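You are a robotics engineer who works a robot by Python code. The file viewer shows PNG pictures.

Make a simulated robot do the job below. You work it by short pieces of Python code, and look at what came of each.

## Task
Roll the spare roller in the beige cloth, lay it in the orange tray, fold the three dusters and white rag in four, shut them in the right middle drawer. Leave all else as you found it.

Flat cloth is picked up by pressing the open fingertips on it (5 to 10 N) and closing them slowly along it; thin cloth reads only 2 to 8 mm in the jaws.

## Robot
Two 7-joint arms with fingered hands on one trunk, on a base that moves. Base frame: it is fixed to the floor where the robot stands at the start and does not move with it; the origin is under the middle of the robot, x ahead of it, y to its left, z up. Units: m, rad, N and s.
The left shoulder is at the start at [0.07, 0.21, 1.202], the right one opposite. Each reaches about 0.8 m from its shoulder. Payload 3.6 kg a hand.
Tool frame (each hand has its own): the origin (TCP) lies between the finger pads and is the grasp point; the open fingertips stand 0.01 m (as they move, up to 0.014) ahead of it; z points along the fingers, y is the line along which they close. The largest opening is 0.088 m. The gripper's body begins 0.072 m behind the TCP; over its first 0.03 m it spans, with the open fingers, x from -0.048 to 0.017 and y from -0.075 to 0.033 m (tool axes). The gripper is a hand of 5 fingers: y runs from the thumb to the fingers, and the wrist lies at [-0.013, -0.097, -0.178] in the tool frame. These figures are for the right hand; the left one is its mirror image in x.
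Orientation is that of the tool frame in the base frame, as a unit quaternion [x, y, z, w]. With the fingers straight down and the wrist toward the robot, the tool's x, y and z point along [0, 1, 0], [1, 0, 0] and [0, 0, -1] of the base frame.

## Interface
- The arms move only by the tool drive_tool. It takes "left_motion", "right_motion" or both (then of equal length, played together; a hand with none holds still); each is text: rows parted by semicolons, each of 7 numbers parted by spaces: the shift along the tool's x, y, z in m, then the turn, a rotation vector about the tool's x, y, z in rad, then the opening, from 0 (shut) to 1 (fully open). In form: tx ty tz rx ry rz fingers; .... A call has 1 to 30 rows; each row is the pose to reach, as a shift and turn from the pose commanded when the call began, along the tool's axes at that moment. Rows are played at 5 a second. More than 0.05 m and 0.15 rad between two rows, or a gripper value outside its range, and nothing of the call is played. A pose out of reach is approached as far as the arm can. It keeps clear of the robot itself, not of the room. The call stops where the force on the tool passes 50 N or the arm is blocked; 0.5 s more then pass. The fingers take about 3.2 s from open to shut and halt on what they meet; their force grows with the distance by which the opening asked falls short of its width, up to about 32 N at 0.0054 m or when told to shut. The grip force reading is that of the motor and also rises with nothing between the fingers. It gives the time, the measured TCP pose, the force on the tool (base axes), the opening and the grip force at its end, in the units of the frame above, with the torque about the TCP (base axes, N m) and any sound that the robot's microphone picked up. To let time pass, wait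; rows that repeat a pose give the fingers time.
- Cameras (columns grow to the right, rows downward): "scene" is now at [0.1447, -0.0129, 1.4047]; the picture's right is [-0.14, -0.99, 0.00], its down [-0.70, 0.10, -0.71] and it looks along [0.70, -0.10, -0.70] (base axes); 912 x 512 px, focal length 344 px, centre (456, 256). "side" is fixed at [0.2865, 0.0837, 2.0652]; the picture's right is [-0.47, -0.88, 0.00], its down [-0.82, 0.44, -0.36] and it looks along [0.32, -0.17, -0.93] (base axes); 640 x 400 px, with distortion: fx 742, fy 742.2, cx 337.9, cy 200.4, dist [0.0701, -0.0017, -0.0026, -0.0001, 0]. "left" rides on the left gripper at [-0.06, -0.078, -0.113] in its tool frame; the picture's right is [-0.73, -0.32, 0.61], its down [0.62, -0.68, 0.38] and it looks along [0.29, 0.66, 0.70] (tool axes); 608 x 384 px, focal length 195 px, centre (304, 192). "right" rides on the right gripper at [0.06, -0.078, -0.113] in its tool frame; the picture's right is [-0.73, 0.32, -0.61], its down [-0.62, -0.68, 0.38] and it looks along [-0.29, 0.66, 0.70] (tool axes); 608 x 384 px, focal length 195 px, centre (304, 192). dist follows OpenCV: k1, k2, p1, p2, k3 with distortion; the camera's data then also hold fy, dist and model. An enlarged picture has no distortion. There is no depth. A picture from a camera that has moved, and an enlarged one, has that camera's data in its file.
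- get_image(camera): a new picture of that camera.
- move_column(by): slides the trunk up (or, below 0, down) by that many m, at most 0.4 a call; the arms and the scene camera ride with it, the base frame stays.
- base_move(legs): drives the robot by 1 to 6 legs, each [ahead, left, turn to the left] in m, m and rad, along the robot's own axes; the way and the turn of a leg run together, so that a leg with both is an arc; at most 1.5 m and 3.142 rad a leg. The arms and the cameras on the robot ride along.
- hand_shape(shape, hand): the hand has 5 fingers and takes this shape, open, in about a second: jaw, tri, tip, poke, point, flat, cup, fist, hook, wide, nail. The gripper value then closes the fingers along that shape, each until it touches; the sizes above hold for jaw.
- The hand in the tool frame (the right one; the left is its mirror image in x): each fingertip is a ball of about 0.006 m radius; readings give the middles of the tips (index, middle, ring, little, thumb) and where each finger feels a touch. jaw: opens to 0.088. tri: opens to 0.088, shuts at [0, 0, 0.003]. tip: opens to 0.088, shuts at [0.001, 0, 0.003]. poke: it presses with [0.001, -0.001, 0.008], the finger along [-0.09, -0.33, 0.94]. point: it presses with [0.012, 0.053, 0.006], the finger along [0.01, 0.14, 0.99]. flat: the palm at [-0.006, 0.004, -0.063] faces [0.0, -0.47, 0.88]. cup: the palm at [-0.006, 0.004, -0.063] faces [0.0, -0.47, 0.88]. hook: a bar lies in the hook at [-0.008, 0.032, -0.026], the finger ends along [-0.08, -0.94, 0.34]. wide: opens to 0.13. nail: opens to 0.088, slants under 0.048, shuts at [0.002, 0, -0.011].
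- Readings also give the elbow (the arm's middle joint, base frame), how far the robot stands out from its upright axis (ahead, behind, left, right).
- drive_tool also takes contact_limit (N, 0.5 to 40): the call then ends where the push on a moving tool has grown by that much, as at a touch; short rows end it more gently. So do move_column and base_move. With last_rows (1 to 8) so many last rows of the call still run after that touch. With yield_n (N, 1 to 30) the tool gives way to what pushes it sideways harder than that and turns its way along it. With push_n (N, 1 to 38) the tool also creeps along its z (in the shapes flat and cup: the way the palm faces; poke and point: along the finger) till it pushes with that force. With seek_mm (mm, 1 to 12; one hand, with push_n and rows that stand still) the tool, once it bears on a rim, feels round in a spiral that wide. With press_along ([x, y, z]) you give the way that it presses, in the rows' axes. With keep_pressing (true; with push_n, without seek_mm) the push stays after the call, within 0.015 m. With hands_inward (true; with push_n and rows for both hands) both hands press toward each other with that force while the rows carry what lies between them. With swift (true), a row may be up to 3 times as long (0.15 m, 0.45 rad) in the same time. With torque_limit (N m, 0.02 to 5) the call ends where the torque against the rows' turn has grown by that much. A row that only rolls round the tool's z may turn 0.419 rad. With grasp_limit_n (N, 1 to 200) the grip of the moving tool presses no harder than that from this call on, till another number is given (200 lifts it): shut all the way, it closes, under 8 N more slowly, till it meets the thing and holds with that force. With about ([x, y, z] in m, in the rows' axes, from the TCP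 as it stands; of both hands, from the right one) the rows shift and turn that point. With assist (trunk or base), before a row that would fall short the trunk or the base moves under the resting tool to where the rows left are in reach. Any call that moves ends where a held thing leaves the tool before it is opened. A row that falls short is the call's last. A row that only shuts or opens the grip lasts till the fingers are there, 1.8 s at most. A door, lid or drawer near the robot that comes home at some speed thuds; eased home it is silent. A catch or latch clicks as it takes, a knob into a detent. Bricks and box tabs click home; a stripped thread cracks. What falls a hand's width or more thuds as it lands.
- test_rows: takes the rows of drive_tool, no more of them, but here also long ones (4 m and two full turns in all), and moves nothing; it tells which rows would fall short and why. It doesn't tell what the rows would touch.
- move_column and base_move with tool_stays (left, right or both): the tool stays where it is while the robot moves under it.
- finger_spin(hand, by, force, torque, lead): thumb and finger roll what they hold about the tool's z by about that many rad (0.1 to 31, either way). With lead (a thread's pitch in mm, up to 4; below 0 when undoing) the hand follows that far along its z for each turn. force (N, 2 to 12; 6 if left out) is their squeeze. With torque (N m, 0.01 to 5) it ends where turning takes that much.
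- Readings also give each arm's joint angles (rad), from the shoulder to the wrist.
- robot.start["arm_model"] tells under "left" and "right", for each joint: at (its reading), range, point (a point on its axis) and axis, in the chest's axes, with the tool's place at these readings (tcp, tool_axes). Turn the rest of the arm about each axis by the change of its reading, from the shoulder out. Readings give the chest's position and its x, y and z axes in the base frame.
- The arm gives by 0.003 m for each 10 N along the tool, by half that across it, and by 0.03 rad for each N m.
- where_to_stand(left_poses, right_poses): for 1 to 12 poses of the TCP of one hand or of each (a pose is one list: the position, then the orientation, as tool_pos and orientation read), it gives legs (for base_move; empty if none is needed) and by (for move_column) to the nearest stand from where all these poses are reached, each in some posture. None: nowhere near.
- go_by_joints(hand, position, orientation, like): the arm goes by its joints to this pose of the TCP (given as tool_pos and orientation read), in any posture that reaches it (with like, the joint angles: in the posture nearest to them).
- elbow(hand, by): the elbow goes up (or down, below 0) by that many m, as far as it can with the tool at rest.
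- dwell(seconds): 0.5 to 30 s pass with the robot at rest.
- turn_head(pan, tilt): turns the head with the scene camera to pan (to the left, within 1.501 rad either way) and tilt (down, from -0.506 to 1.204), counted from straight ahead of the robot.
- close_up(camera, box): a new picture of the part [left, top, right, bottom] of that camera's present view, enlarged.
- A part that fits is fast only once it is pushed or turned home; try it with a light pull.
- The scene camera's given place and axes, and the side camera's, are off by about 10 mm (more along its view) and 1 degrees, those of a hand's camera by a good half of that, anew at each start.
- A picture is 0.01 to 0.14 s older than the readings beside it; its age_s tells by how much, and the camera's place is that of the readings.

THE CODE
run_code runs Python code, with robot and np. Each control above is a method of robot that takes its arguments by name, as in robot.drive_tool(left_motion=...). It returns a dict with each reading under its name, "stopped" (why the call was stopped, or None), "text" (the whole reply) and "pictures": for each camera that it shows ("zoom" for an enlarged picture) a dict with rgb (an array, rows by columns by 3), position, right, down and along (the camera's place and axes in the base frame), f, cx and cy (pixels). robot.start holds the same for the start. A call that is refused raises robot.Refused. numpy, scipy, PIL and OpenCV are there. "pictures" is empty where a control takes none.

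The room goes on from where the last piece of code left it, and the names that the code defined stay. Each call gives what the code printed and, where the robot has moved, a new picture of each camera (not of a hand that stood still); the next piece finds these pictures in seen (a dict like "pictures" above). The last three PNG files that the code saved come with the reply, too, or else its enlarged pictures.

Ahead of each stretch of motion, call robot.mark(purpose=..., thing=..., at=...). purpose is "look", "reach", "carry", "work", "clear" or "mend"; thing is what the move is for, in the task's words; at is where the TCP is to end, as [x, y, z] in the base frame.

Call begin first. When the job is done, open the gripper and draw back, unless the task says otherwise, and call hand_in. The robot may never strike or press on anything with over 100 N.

Request:
begin()

```text
The code runs in /workdir/runs/start0.
clock: 0.0
left_tool_pos: [0.5267, 0.2144, 1.1139]
left_orientation: [0.706, 0.708, -0.001, -0.001]
left_ft_force: [0.0, 0.0, 0.0]
left_wrist_torque: [0.0, 0.0, 0.0]
left_width: 0.0876
left_gripper_force: 0.0
left_shape: jaw
left_fingertips: [[-0.0049, 0.0492, 0.0022], [0.0083, 0.0504, 0.0034], [0.0229, 0.0501, 0.0001], [0.036, 0.048, -0.0159], [-0.0001, -0.0508, 0.0008]]
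left_joint angles: [2.147, 0.981, -1.967, 2.014, 1.325, -1.182, 1.091]
left_elbow: [0.238, 0.45, 1.297]
right_tool_pos: [0.4863, -0.3131, 1.1502]
right_orientation: [0.707, 0.707, -0.001, -0.001]
right_ft_force: [0.0, 0.0, 0.0]
right_wrist_torque: [0.0, 0.0, 0.0]
right_width: 0.0876
right_gripper_force: 0.1
right_shape: jaw
right_fingertips: [[0.0052, 0.0492, 0.002], [-0.0088, 0.0499, 0.0034], [-0.0233, 0.0509, -0.0003], [-0.0363, 0.0476, -0.0155], [0.0008, -0.0505, 0.002]]
right_joint angles: [-0.195, 2.145, 0.319, 2.051, -1.473, 0.876, -2.365]
right_elbow: [0.131, -0.463, 1.367]
trunk travel left (down, up): [-0.737, 0.203]
robot x, y, heading: [-0.0037, -0.0029, -0.001]
stands out: [0.59, 0.27, 0.52, 0.54]
chest position: [0.0028, -0.0003, 1.2014]
chest axes: [[1.0, 0.0, -0.0023], [0.0, 1.0, 0.0002], [0.0023, -0.0002, 1.0]]
head pan, tilt: [-0.136, 0.778]
at 0 s; pictures: scene, right, left, side
```

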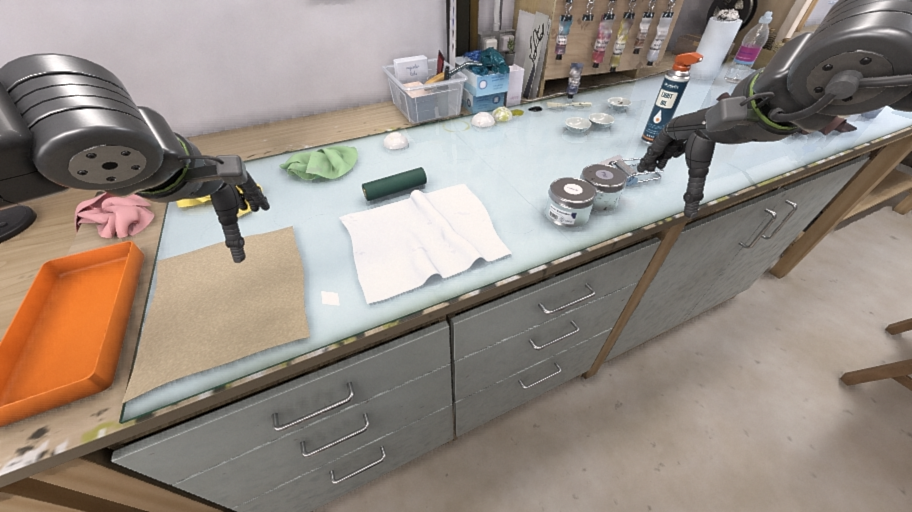

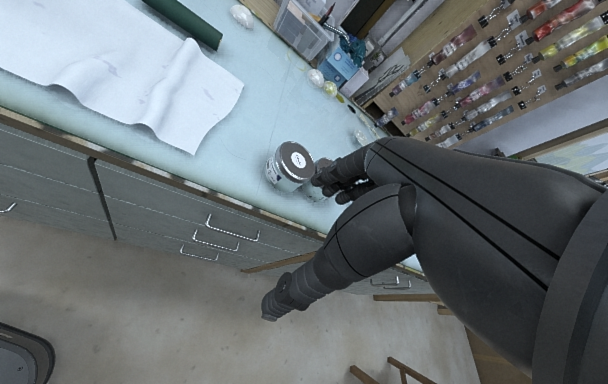

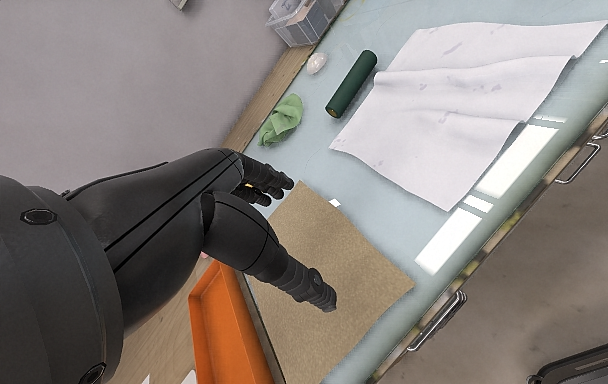

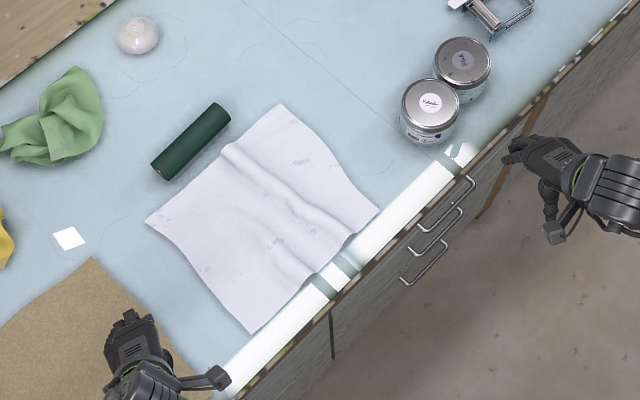

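```python
import numpy as np, json
from PIL import Image
print(robot.start.keys())
print({k:v for k,v in robot.start.items() if k not in ('pictures','text')})
for k,p in robot.start['pictures'].items():
    print(k,{a:b for a,b in p.items() if a!='rgb'}, p['rgb'].shape)
print([m for m in dir(robot) if not m.startswith('_')])
r=robot.close_up(camera='scene',box=[0,120,380,440])
r=robot.close_up(camera='scene',box=[260,100,660,330])
r=robot.close_up(camera='scene',box=[230,230,690,512])
```

```text
dict_keys(['stopped', 'text', 'clock', 'left_tool_pos', 'left_orientation', 'left_ft_force', 'left_wrist_torque', 'left_width', 'left_gripper_force', 'left_shape', 'left_fingertips', 'left_joint angles', 'left_elbow', 'right_tool_pos', 'right_orientation', 'right_ft_force', 'right_wrist_torque', 'right_width', 'right_gripper_force', 'right_shape', 'right_fingertips', 'right_joint angles', 'right_elbow', 'trunk travel left (down, up)', 'robot x, y, heading', 'stands out', 'chest position', 'chest axes', 'head pan, tilt', 'pictures', 'arm_model'])
{'stopped': None, 'clock': 0.0, 'left_tool_pos': [0.5267, 0.2144, 1.1139], 'left_orientation': [0.706, 0.708, -0.001, -0.001], 'left_ft_force': [0.0, 0.0, 0.0], 'left_wrist_torque': [0.0, 0.0, 0.0], 'left_width': 0.0876, 'left_gripper_force': 0.0, 'left_shape': 'jaw', 'left_fingertips': [[-0.0049, 0.0492, 0.0022], [0.0083, 0.0504, 0.0034], [0.0229, 0.0501, 0.0001], [0.036, 0.048, -0.0159], [-0.0001, -0.0508, 0.0008]], 'left_joint angles': [2.147, 0.981, -1.967, 2.014, 1.325, -1.182, 1.091], 'left_elbow': [0.238, 0.45, 1.297], 'right_tool_pos': [0.4863, -0.3131, 1.1502], 'right_orientation': [0.707, 0.707, -0.001, -0.001], 'right_ft_force': [0.0, 0.0, 0.0], 'right_wrist_torque': [0.0, 0.0, 0.0], 'right_width': 0.0876, 'right_gripper_force':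 0.1, 'right_shape': 'jaw', 'right_fingertips': [[0.0052, 0.0492, 0.002], [-0.0088, 0.0499, 0.0034], [-0.0233, 0.0509, -0.0003], [-0.0363, 0.0476, -0.0155], [0.0008, -0.0505, 0.002]], 'right_joint angles': [-0.195, 2.145, 0.319, 2.051, -1.473, 0.876, -2.365], 'right_elbow': [0.131, -0.463, 1.367], 'trunk travel left (down, up)': [-0.737, 0.203], 'robot x, y, heading': [-0.0037, -0.0029, -0.001], 'stands out': [0.59, 0.27, 0.52, 0.54], 'chest position': [0.0028, -0.0003, 1.2014], 'chest axes': [[1.0, 0.0, -0.0023], [0.0, 1.0, 0.0002], [0.0023, -0.0002, 1.0]], 'head pan, tilt': [-0.136, 0.778], 'arm_model': {'left': {'at': [2.14588, 0.9814, -1.96681, 2.01411, 1.32523, -1.18141, 1.09013], 'range': [[-1.15192, 2.96706], [-0.40143, 2.56563], [-2.56563, 2.56563], [0.03491, 2.51327], [-2.86234, 2.86234], [-1.41372, 1.41372], [-3.00197, 3.00197]], 'point': [[0.0672, 0.1426, 0.0003], [0.0672, 0.2106, 0.0003], [0.1101, 0.2871, 0.0282], [0.2349, 0.4507, 0.0961], [0.311, 0.3897, 0.1011], [0.4241, 0.2274, 0.0925], [0.4573, 0.2274, 0.0487]], 'axis': [[0.0, -1.0, 0.0002], [-0.5459, 0.0002, 0.8379], [-0.4657, -0.8314, -0.3032], [0.2349, 0.2142, -0.9481], [-0.5709, 0.8198, 0.0437], [-0.7059, -0.463, -0.536], [-0.6045, -0.0005, 0.7966]], 'slides': [False, False, False, False, False, False, False], 'tcp': [0.5216, 0.2149, -0.085], 'tool_axes': [[-0.0009, 1.0, -0.0001], [1.0, 0.0009, 0.0034], [0.0034, -0.0001, -1.0]]}, 'right': {'at': [-0.19583, 2.14431, 0.3194, 2.05041, -1.47376, 0.87685, -2.36527], 'range': [[-1.15192, 2.96706], [-0.40143, 2.56563], [-2.56563, 2.56563], [0.03491, 2.51327], [-2.86234, 2.86234], [-1.41372, 1.41372], [-3.00197, 3.00197]], 'point': [[0.0672, -0.1421, 0.0003], [0.0672, -0.21, 0.0003], [0.0768, -0.2873, 0.0494], [0.1278, -0.4627, 0.166], [0.2205, -0.4319, 0.1641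], [0.3835, -0.3252, 0.1289], [0.4168, -0.3252, 0.0851]], 'axis': [[0.0, -1.0, 0.0002], [-0.9813, 0.0, 0.1923], [0.1043, -0.8399, 0.5326], [-0.1548, 0.5153, 0.8429], [0.8235, 0.5387, -0.1781], [-0.5583, 0.7134, -0.4236], [0.6044, 0.0, -0.7967]], 'slides': [False, False, False, False, False, False, False], 'tcp': [0.481, -0.3126, -0.0486], 'tool_axes': [[-0.0002, 1.0, -0.0002], [1.0, 0.0002, 0.0033], [0.0033, -0.0002, -1.0]]}}}
scene {'position': array([ 0.1447, -0.0129,  1.4047]), 'right': array([-1.364e-01, -9.907e-01,  1.000e-04]), 'down': array([-0.6976,  0.096 , -0.7101]), 'along': array([ 0.7034, -0.0969, -0.7041]), 'f': 343.7, 'cx': 456.0, 'cy': 256.0, 'age_s': 0.026} (512, 912, 3)
right {'position': array([ 0.4089, -0.253 ,  1.2639]), 'right': array([ 0.3243, -0.7259,  0.6066]), 'down': array([-0.6817, -0.6239, -0.3821]), 'along': array([ 0.6558, -0.2896, -0.6972]), 'f': 195.4, 'cx': 304.0, 'cy': 192.0, 'age_s': 0.041} (384, 608, 3)
left {'position': array([0.45  , 0.1548, 1.2274]), 'right': array([-0.3232, -0.7262, -0.6068]), 'down': array([-0.6827,  0.6229, -0.3819]), 'along': array([ 0.6554,  0.2909, -0.6971]), 'f': 195.4, 'cx': 304.0, 'cy': 192.0, 'age_s': 0.025} (384, 608, 3)
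side {'position': array([0.2865, 0.0837, 2.0652]), 'right': array([-0.4695, -0.8829,  0.    ]), 'down': array([-0.8235,  0.4379, -0.3607]), 'along': array([ 0.3185, -0.1694, -0.9327]), 'f': 742.0, 'cx': 337.9, 'cy': 200.4, 'fy': 742.2, 'dist': array([ 0.0701, -0.0017, -0.0026, -0.0001,  0.    ]), 'model': 'radial', 'age_s': 0.082} (400, 640, 3)
['Refused', 'start']
at 0 s; pictures: 002_zoom.png, 003_zoom.png, 004_zoom.png
```

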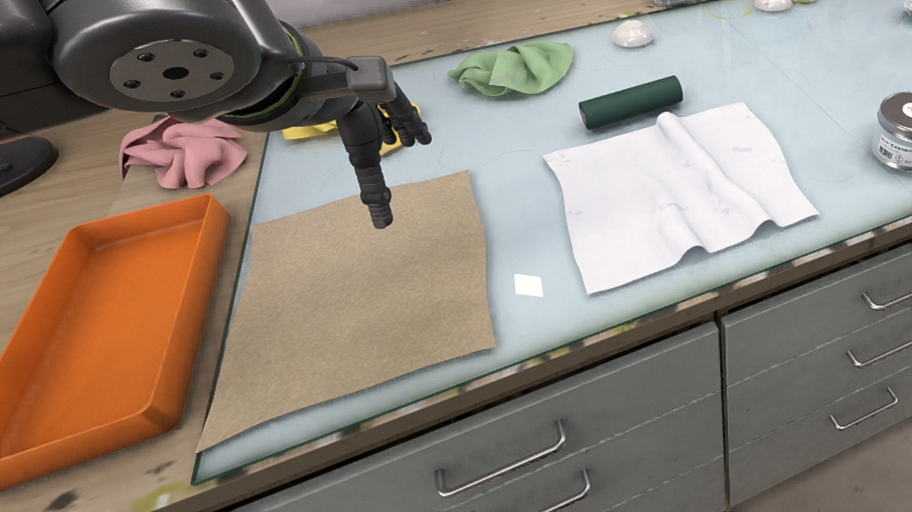

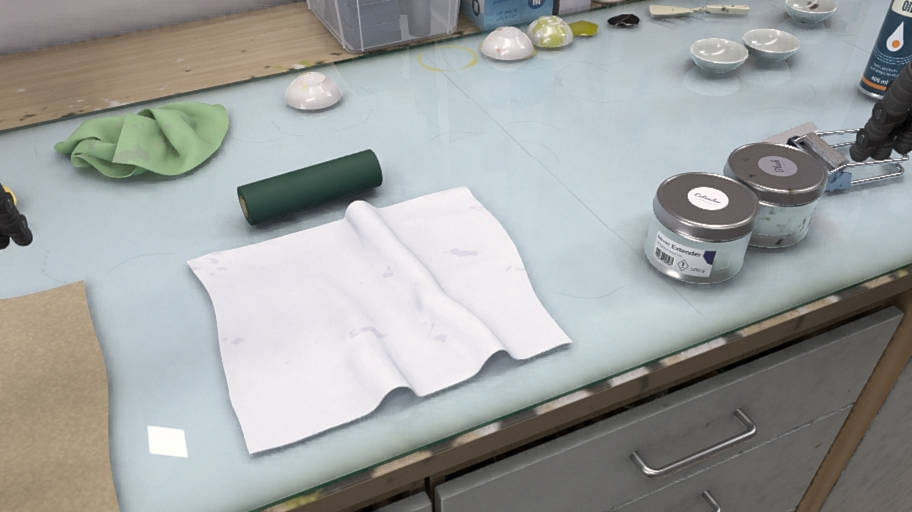

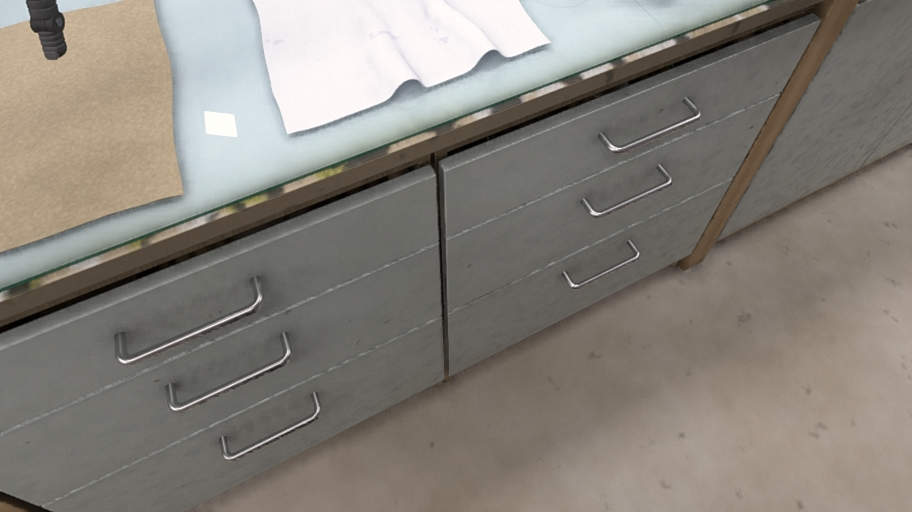

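```python
import cv2
from scipy.spatial.transform import Rotation as Rot
def ray(p,u,v):
    if 'dist' in p and p.get('dist') is not None:
        K=np.array([[p['f'],0,p['cx']],[0,p.get('fy',p['f']),p['cy']],[0,0,1]])
        x,y=cv2.undistortPoints(np.array([[[u,v]]],float),K,np.array(p['dist']))[0,0]
    else:
        x,y=(u-p['cx'])/p['f'],(v-p['cy'])/p.get('fy',p['f'])
    d=np.array(p['along'])+x*np.array(p['right'])+y*np.array(p['down'])
    return np.array(p['position'],float),d/np.linalg.norm(d)
def onz(p,u,v,z):
    o,d=ray(p,u,v); return o+d*(z-o[2])/d[2]
def proj(p,X):
    X=np.asarray(X,float)-np.array(p['position'])
    z=X@np.array(p['along']); x=X@np.array(p['right'])/z; y=X@np.array(p['down'])/z
    if 'dist' in p and p.get('dist') is not None:
        k1,k2,p1,p2,k3=p['dist']; r2=x*x+y*y; s=1+k1*r2+k2*r2**2+k3*r2**3
        x,y=x*s+2*p1*x*y+p2*(r2+2*x*x), y*s+p1*(r2+2*y*y)+2*p2*x*y
    u=p['cx']+p['f']*x; v=p['cy']+p.get('fy',p['f'])*y
    u=np.where(z>0,u,-1e4)
    return np.stack([u,v],-1)
def tri(*obs):
    A=np.zeros((3,3));b=np.zeros(3);rs=[]
    for p,u,v in obs:
        o,d=ray(p,u,v);M=np.eye(3)-np.outer(d,d);A+=M;b+=M@o;rs.append((o,M))
    X=np.linalg.solve(A,b)
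    return X,[round(float(np.linalg.norm(M@(X-o))),4) for o,M in rs]
np.set_printoptions(precision=4,suppress=True,linewidth=160)
P0=robot.start['pictures']
S,D,L,R=P0['scene'],P0['side'],P0['left'],P0['right']
print('white near-left',tri((S,368,304),(D,252,334),(L,448,212)))
print('white near-right',tri((S,511,255),(D,381,210),(R,193,155)))
print('white far-left',tri((S,340,218),(D,144,222),(L,329,147)))
print('white far-right',tri((S,466,184),(D,281,103),(R,244,84),(L,418,29)))
print('beige far-right',tri((S,293,226),(D,92,256),(L,300,180)))
print('beige near-right',tri((S,309,337),(L,415,287)))
for k in ['scene','side','left','right']:
    im=Image.fromarray(P0[k]['rgb']); im=im.resize((im.width*2,im.height*2),Image.LANCZOS); im.save(f'{k}0.png')
```

```text
white near-left (array([0.5516, 0.0986, 0.8901]), [0.0041, 0.0017, 0.0052])
white near-right (array([ 0.6176, -0.1779,  0.929 ]), [0.0119, 0.0088, 0.0081])
white far-left (array([0.7994, 0.1732, 0.911 ]), [0.0067, 0.0028, 0.0076])
white far-right (array([ 0.8787, -0.1225,  0.925 ]), [0.0168, 0.003, 0.0093, 0.0068])
beige far-right (array([0.7796, 0.2714, 0.9151]), [0.0056, 0.0035, 0.009])
beige near-right (array([0.4904, 0.1972, 0.8969]), [0.0069, 0.0069])
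at 0 s; pictures: side0.png, left0.png, right0.png
```

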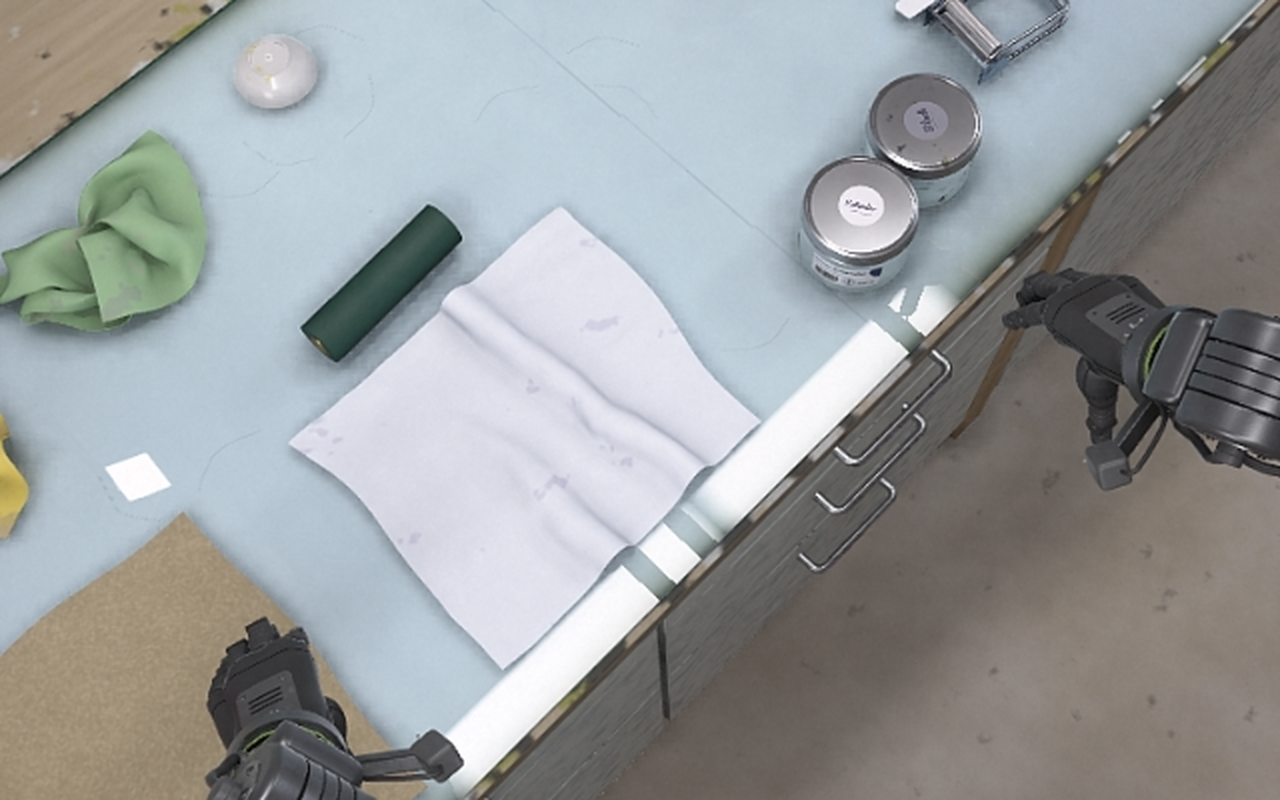

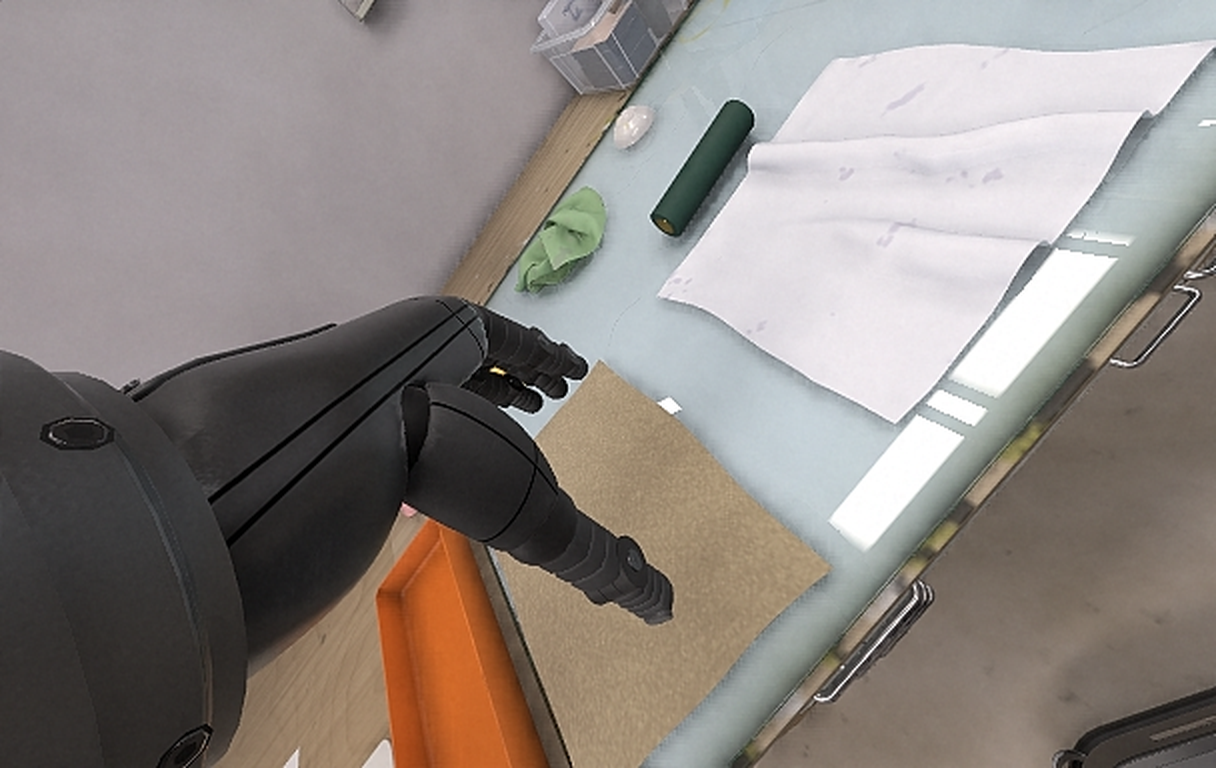

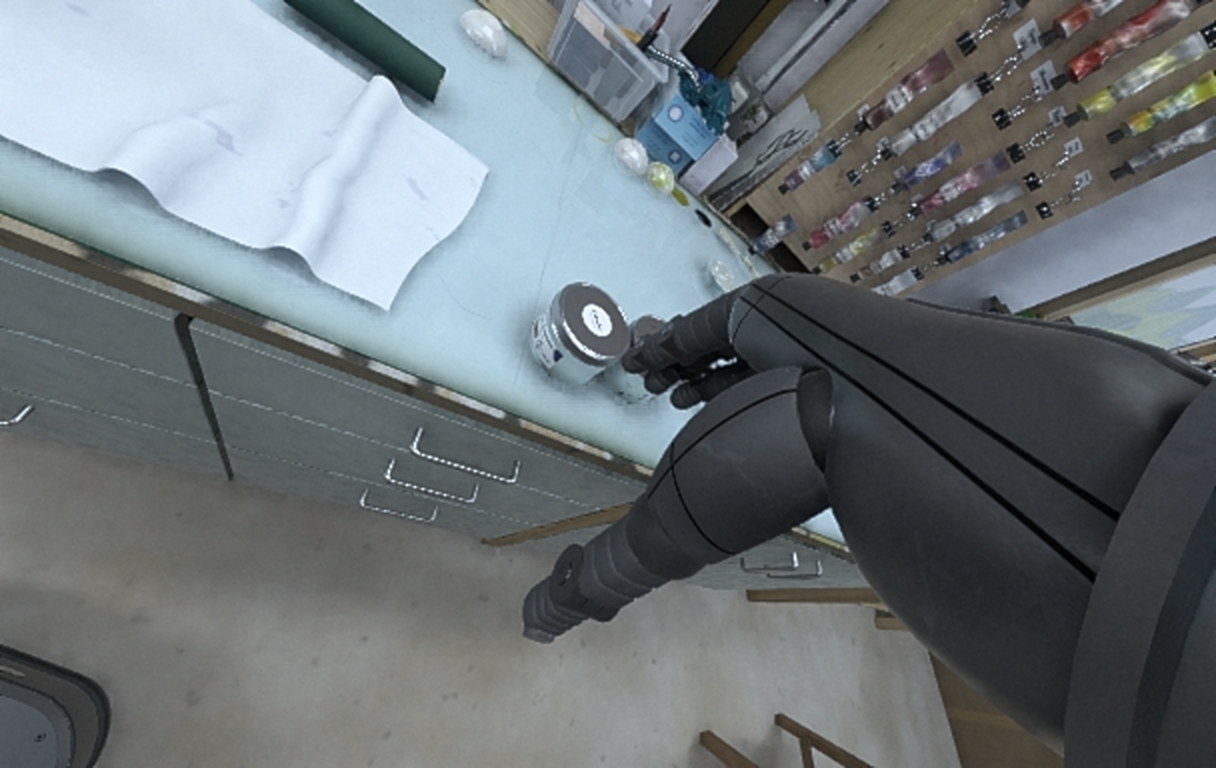

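```python
def ortho(p,z,x0,x1,y0,y1,res=0.001,fr=None):
    xs=np.arange(x1,x0,-res); ys=np.arange(y1,y0,-res)
    X,Y=np.meshgrid(xs,ys,indexing='ij')
    Pt=np.stack([X,Y,np.full_like(X,z)],-1)
    if fr is not None: Pt=fr(Pt)
    uv=proj(p,Pt).astype(np.float32)
    return cv2.remap(p['rgb'],uv[...,0]-0.5,uv[...,1]-0.5,cv2.INTER_CUBIC,borderValue=(0,0,0))
a=ortho(S,0.91,0.2,1.4,-0.7,0.9,0.00125)
Image.fromarray(a).save('o1.png')
a=ortho(D,0.91,0.2,1.4,-0.7,0.9,0.00125)
Image.fromarray(a).save('o2.png')
```

```text
at 0 s; pictures: o1.png, o2.png
```

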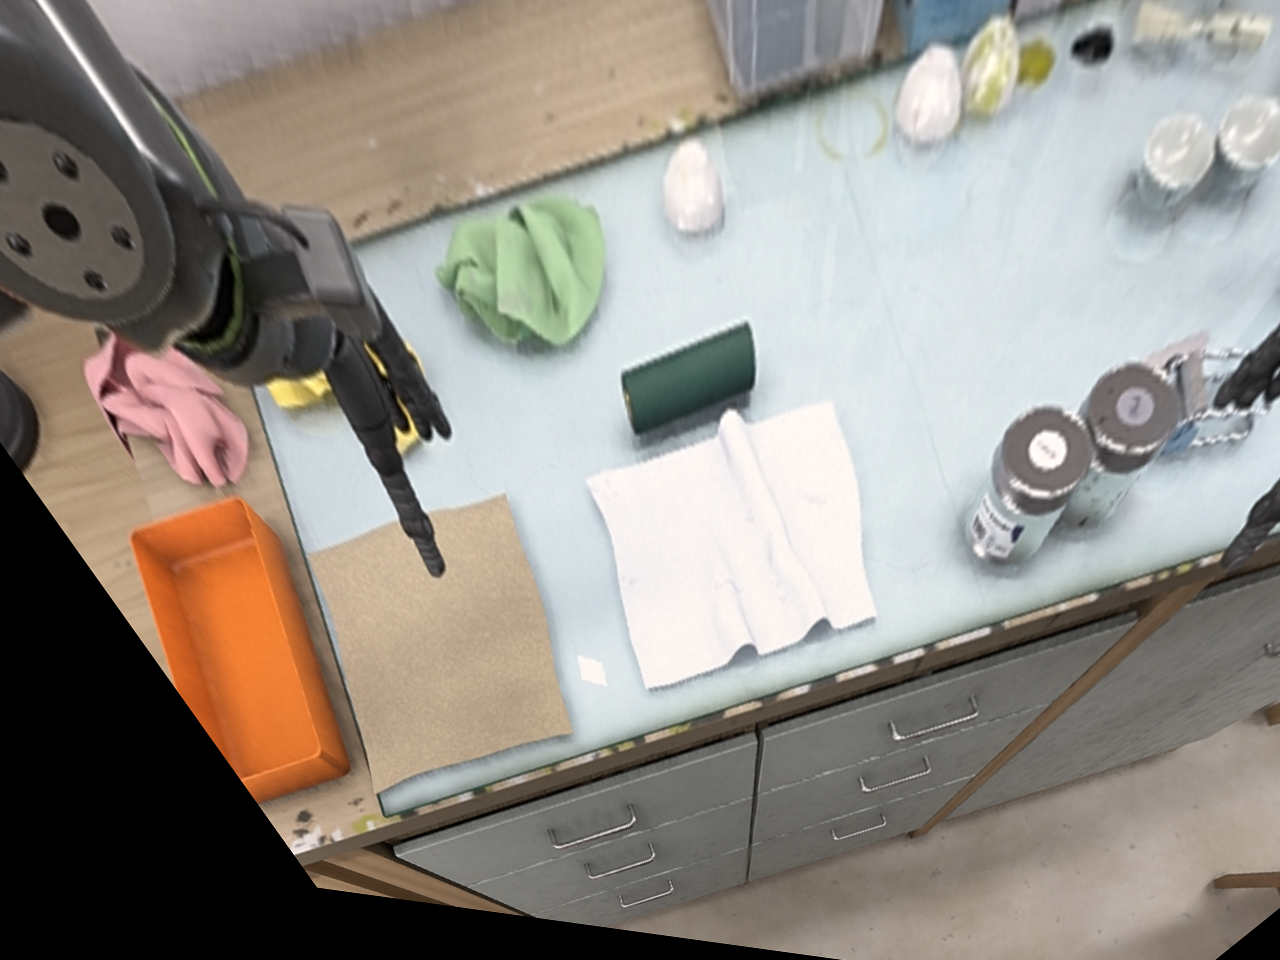

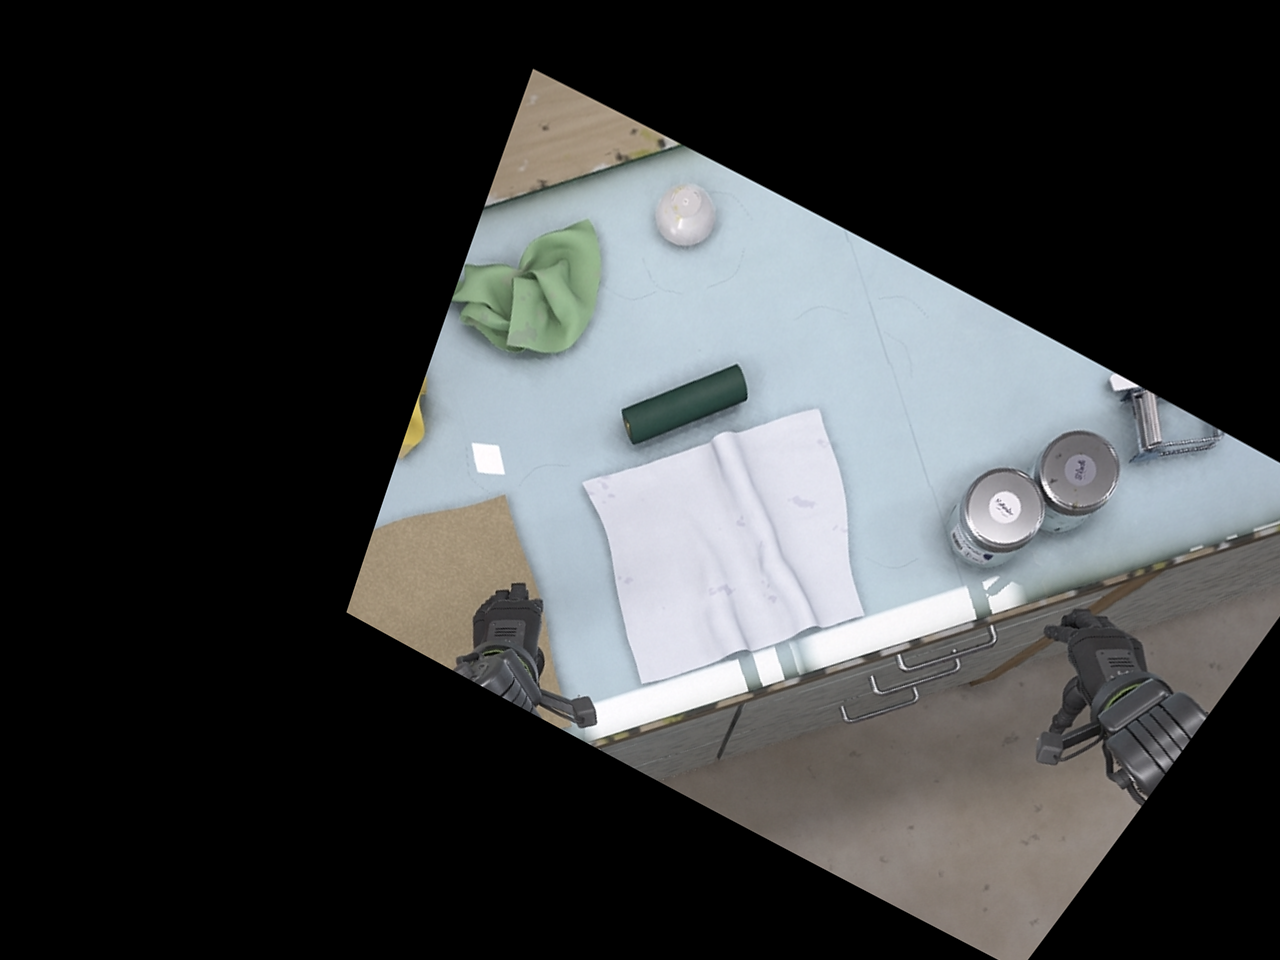

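```python
Z={}
def cu(cam,box):
    r=robot.close_up(camera=cam,box=[float(b) for b in box]); return r['pictures']['zoom']
Z['s1']=cu('scene',[270,130,530,320])
Z['d1']=cu('side',[80,90,400,345])
Z['l1']=cu('left',[290,10,608,300])
for k,p in Z.items(): print(k,{a:b for a,b in p.items() if a!='rgb'},p['rgb'].shape)
```

```text
s1 {'position': array([ 0.1447, -0.0129,  1.4047]), 'right': array([-0.1364, -0.9907,  0.0001]), 'down': array([-0.6976,  0.096 , -0.7101]), 'along': array([ 0.7034, -0.0969, -0.7041]), 'f': 926.1, 'cx': 606.9, 'cy': 339.5, 'age_s': 0.026} (512, 912, 3)
d1 {'position': array([0.2865, 0.0837, 2.0652]), 'right': array([-0.4695, -0.8829,  0.    ]), 'down': array([-0.8235,  0.4379, -0.3607]), 'along': array([ 0.3185, -0.1694, -0.9327]), 'f': 1157.4, 'cx': 470.9, 'cy': 171.6, 'age_s': 0.082} (397, 640, 3)
l1 {'position': array([0.45  , 0.1548, 1.2274]), 'right': array([-0.3232, -0.7262, -0.6068]), 'down': array([-0.6827,  0.6229, -0.3819]), 'along': array([ 0.6554,  0.2909, -0.6971]), 'f': 258.7, 'cx': 205.5, 'cy': 241.0, 'age_s': 0.025} (384, 608, 3)
at 0 s; pictures: 005_zoom.png, 006_zoom.png, 007_zoom.png
```

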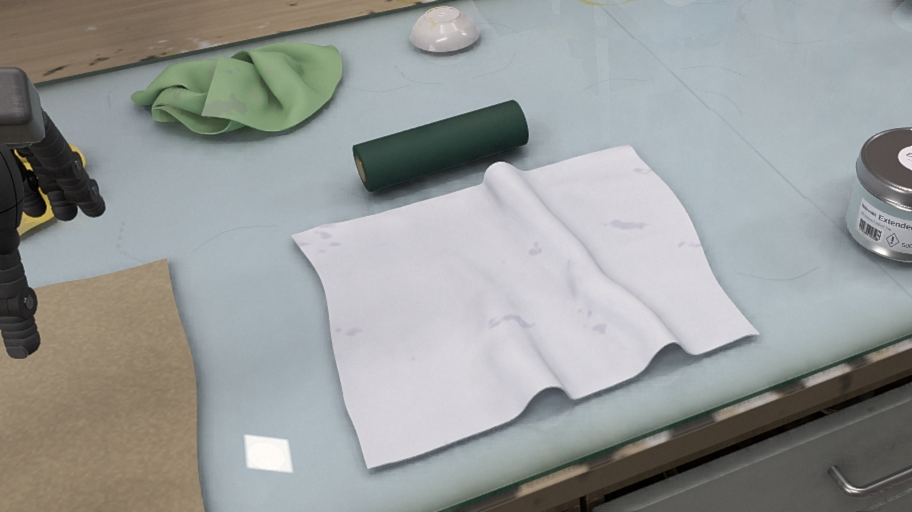

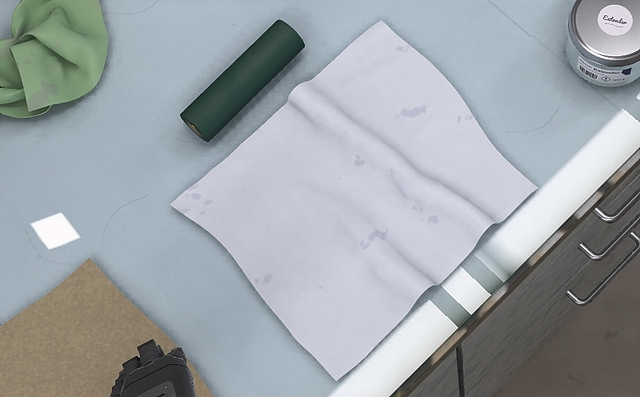

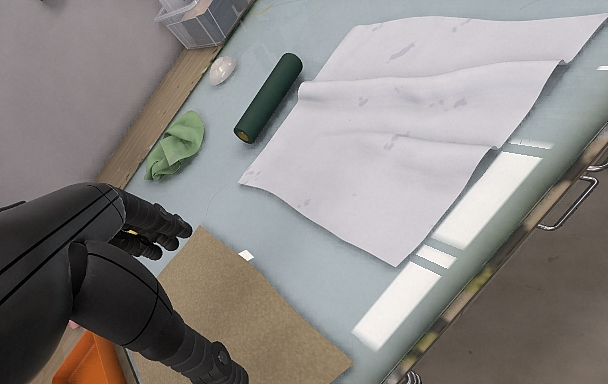

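```python
from scipy.optimize import least_squares
def tipsw(st,h):
    Rm=Rot.from_quat(st[h+'_orientation']).as_matrix()
    return np.array(st[h+'_tool_pos'])+np.array(st[h+'_fingertips'])@Rm.T
st0=robot.start
for cam in ['scene','side','left','right']:
    for h in ['left','right']:
        print(cam,h,proj(P0[cam],tipsw(st0,h)).round(1).tolist())
def crop(p,box,s=4,pts=None,name='c.png',grid=None):
    from PIL import ImageDraw
    l,t,r,b=box
    im=Image.fromarray(p['rgb']).crop(box).resize(((r-l)*s,(b-t)*s),Image.LANCZOS)
    d=ImageDraw.Draw(im)
    if pts is not None:
        for u,v in pts:
            x,y=(u-l)*s,(v-t)*s; d.ellipse([x-3,y-3,x+3,y+3],outline=(255,0,0))
    if name: im.save(name)
    return im
a=cu('scene',[195,175,295,275]); b=cu('scene',[620,125,730,235]); c=cu('side',[490,120,600,250])
for n,p,h in [('a',a,'left'),('b',b,'right'),('c',c,'right')]:
    print(proj(p,tipsw(st0,h)).round(1).tolist())
    crop(p,(0,0,p['rgb'].shape[1],p['rgb'].shape[0]),1,proj(p,tipsw(st0,h)),n+'.png')
Z['a'],Z['b'],Z['c']=a,b,c
```

```text
scene left [[259.3, 205.8], [250.2, 206.8], [238.3, 205.9], [222.5, 198.1], [232.9, 254.1]]
scene right [[625.6, 171.7], [634.3, 171.6], [644.6, 168.2], [658.9, 159.0], [669.1, 214.7]]
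side left [[145.9, 325.2], [136.1, 329.5], [124.8, 334.6], [112.1, 338.6], [173.2, 397.5]]
side right [[508.2, 166.3], [516.5, 161.8], [525.9, 155.4], [538.3, 148.4], [553.0, 226.7]]
left left [[292.9, 183.8], [283.4, 192.4], [270.5, 200.8], [248.5, 205.0], [334.5, 300.0]]
left right [[-10000.0, 2849.1], [-10000.0, 2643.7], [-10000.0, 2242.2], [-10000.0, 1591.6], [-10000.0, 736.6]]
right left [[-590.1, -630.9], [-639.5, -674.9], [-750.3, -782.5], [-1056.8, -1108.8], [-5531.9, -3799.3]]
right right [[315.6, 183.5], [325.3, 193.1], [338.7, 200.3], [359.7, 205.7], [273.0, 298.4]]
[[529.5, 157.7], [482.6, 162.7], [421.6, 158.0], [340.9, 118.0], [394.1, 405.0]]
[[226.1, 217.5], [266.8, 217.1], [314.4, 201.1], [381.0, 158.1], [428.7, 417.5]]
[[209.2, 141.1], [234.4, 127.4], [262.7, 108.1], [300.0, 86.8], [344.8, 325.5]]
at 0 s; pictures: a.png, b.png, c.png
```

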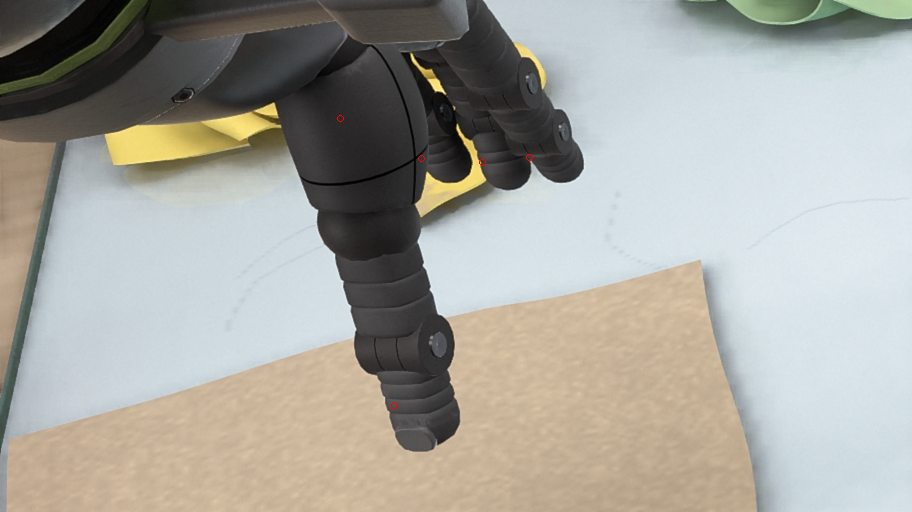

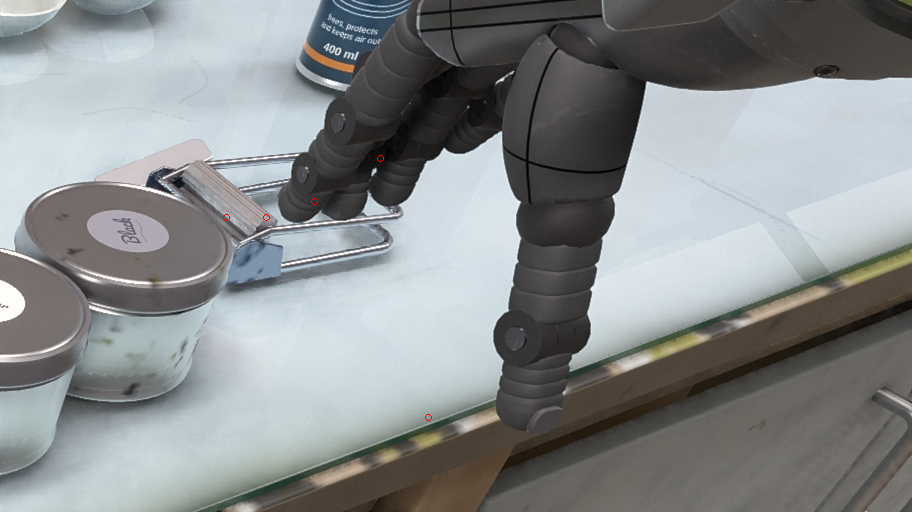

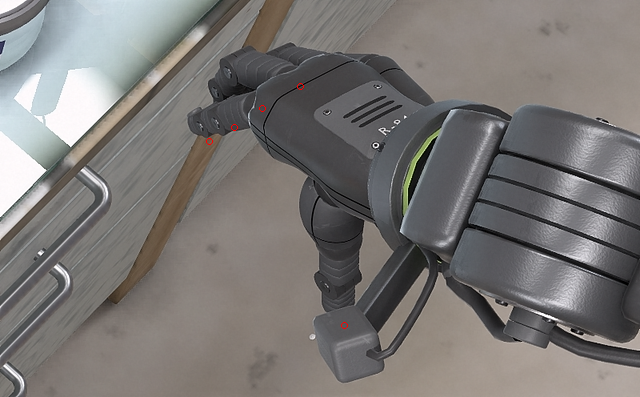

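```python
a=cu('left',[200,150,420,320]); b=cu('right',[150,130,400,330]); c=cu('side',[370,130,510,300])
for n,p,h in [('a2',a,'left'),('b2',b,'right'),('c2',c,'right')]:
    print(proj(p,tipsw(st0,h)).round(1).tolist())
    crop(p,(0,0,p['rgb'].shape[1],p['rgb'].shape[0]),2,proj(p,tipsw(st0,h)),n+'.png')
    Z[n]=p
```

```text
[[265.2, 76.3], [243.9, 95.7], [214.7, 114.8], [164.9, 124.4], [359.4, 338.8]]
[[381.9, 102.7], [400.6, 121.0], [426.3, 134.9], [466.7, 145.2], [300.1, 323.3]]
[[478.4, 84.9], [497.6, 74.5], [519.2, 59.8], [547.7, 43.6], [581.8, 225.5]]
at 0 s; pictures: a2.png, b2.png, c2.png
```

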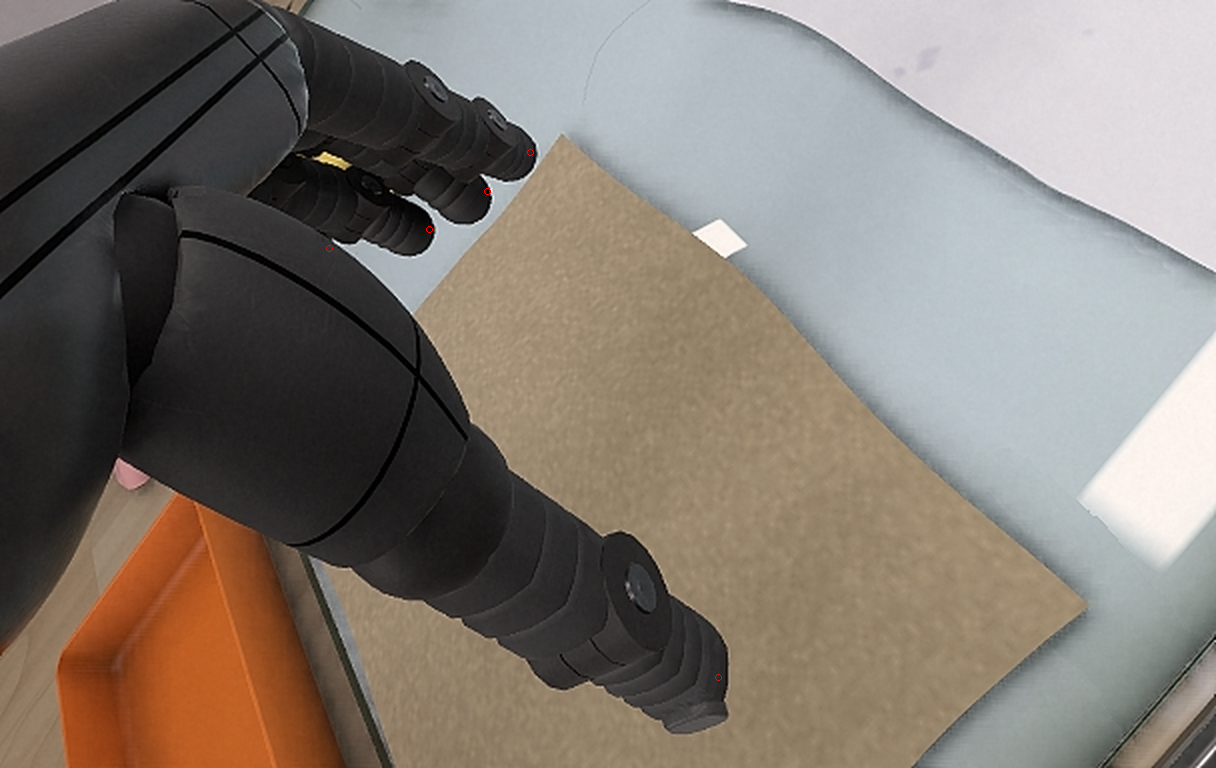

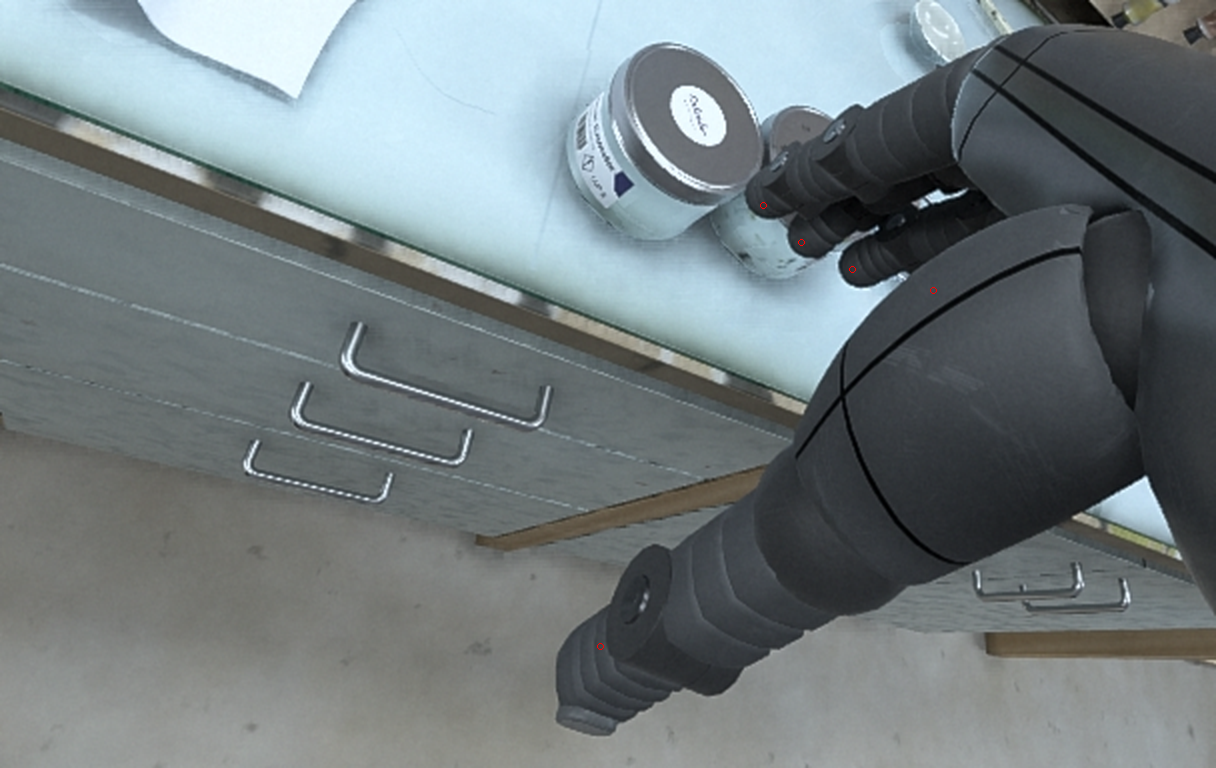

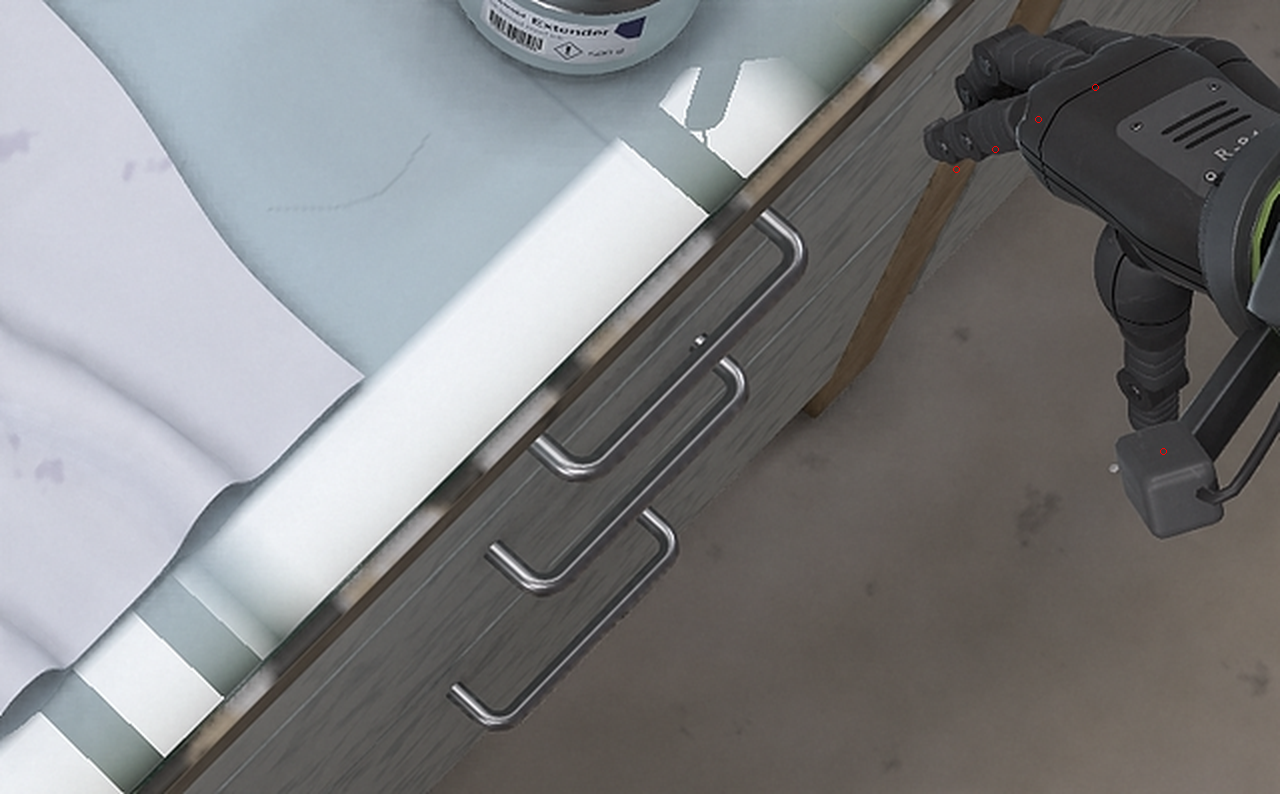

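```python
Z['h1']=cu('scene',[470,260,640,410]); Z['t1']=cu('scene',[0,220,330,440]); Z['r1']=cu('right',[100,0,330,170])
```

```text
at 0 s; pictures: 014_zoom.png, 015_zoom.png, 016_zoom.png
```

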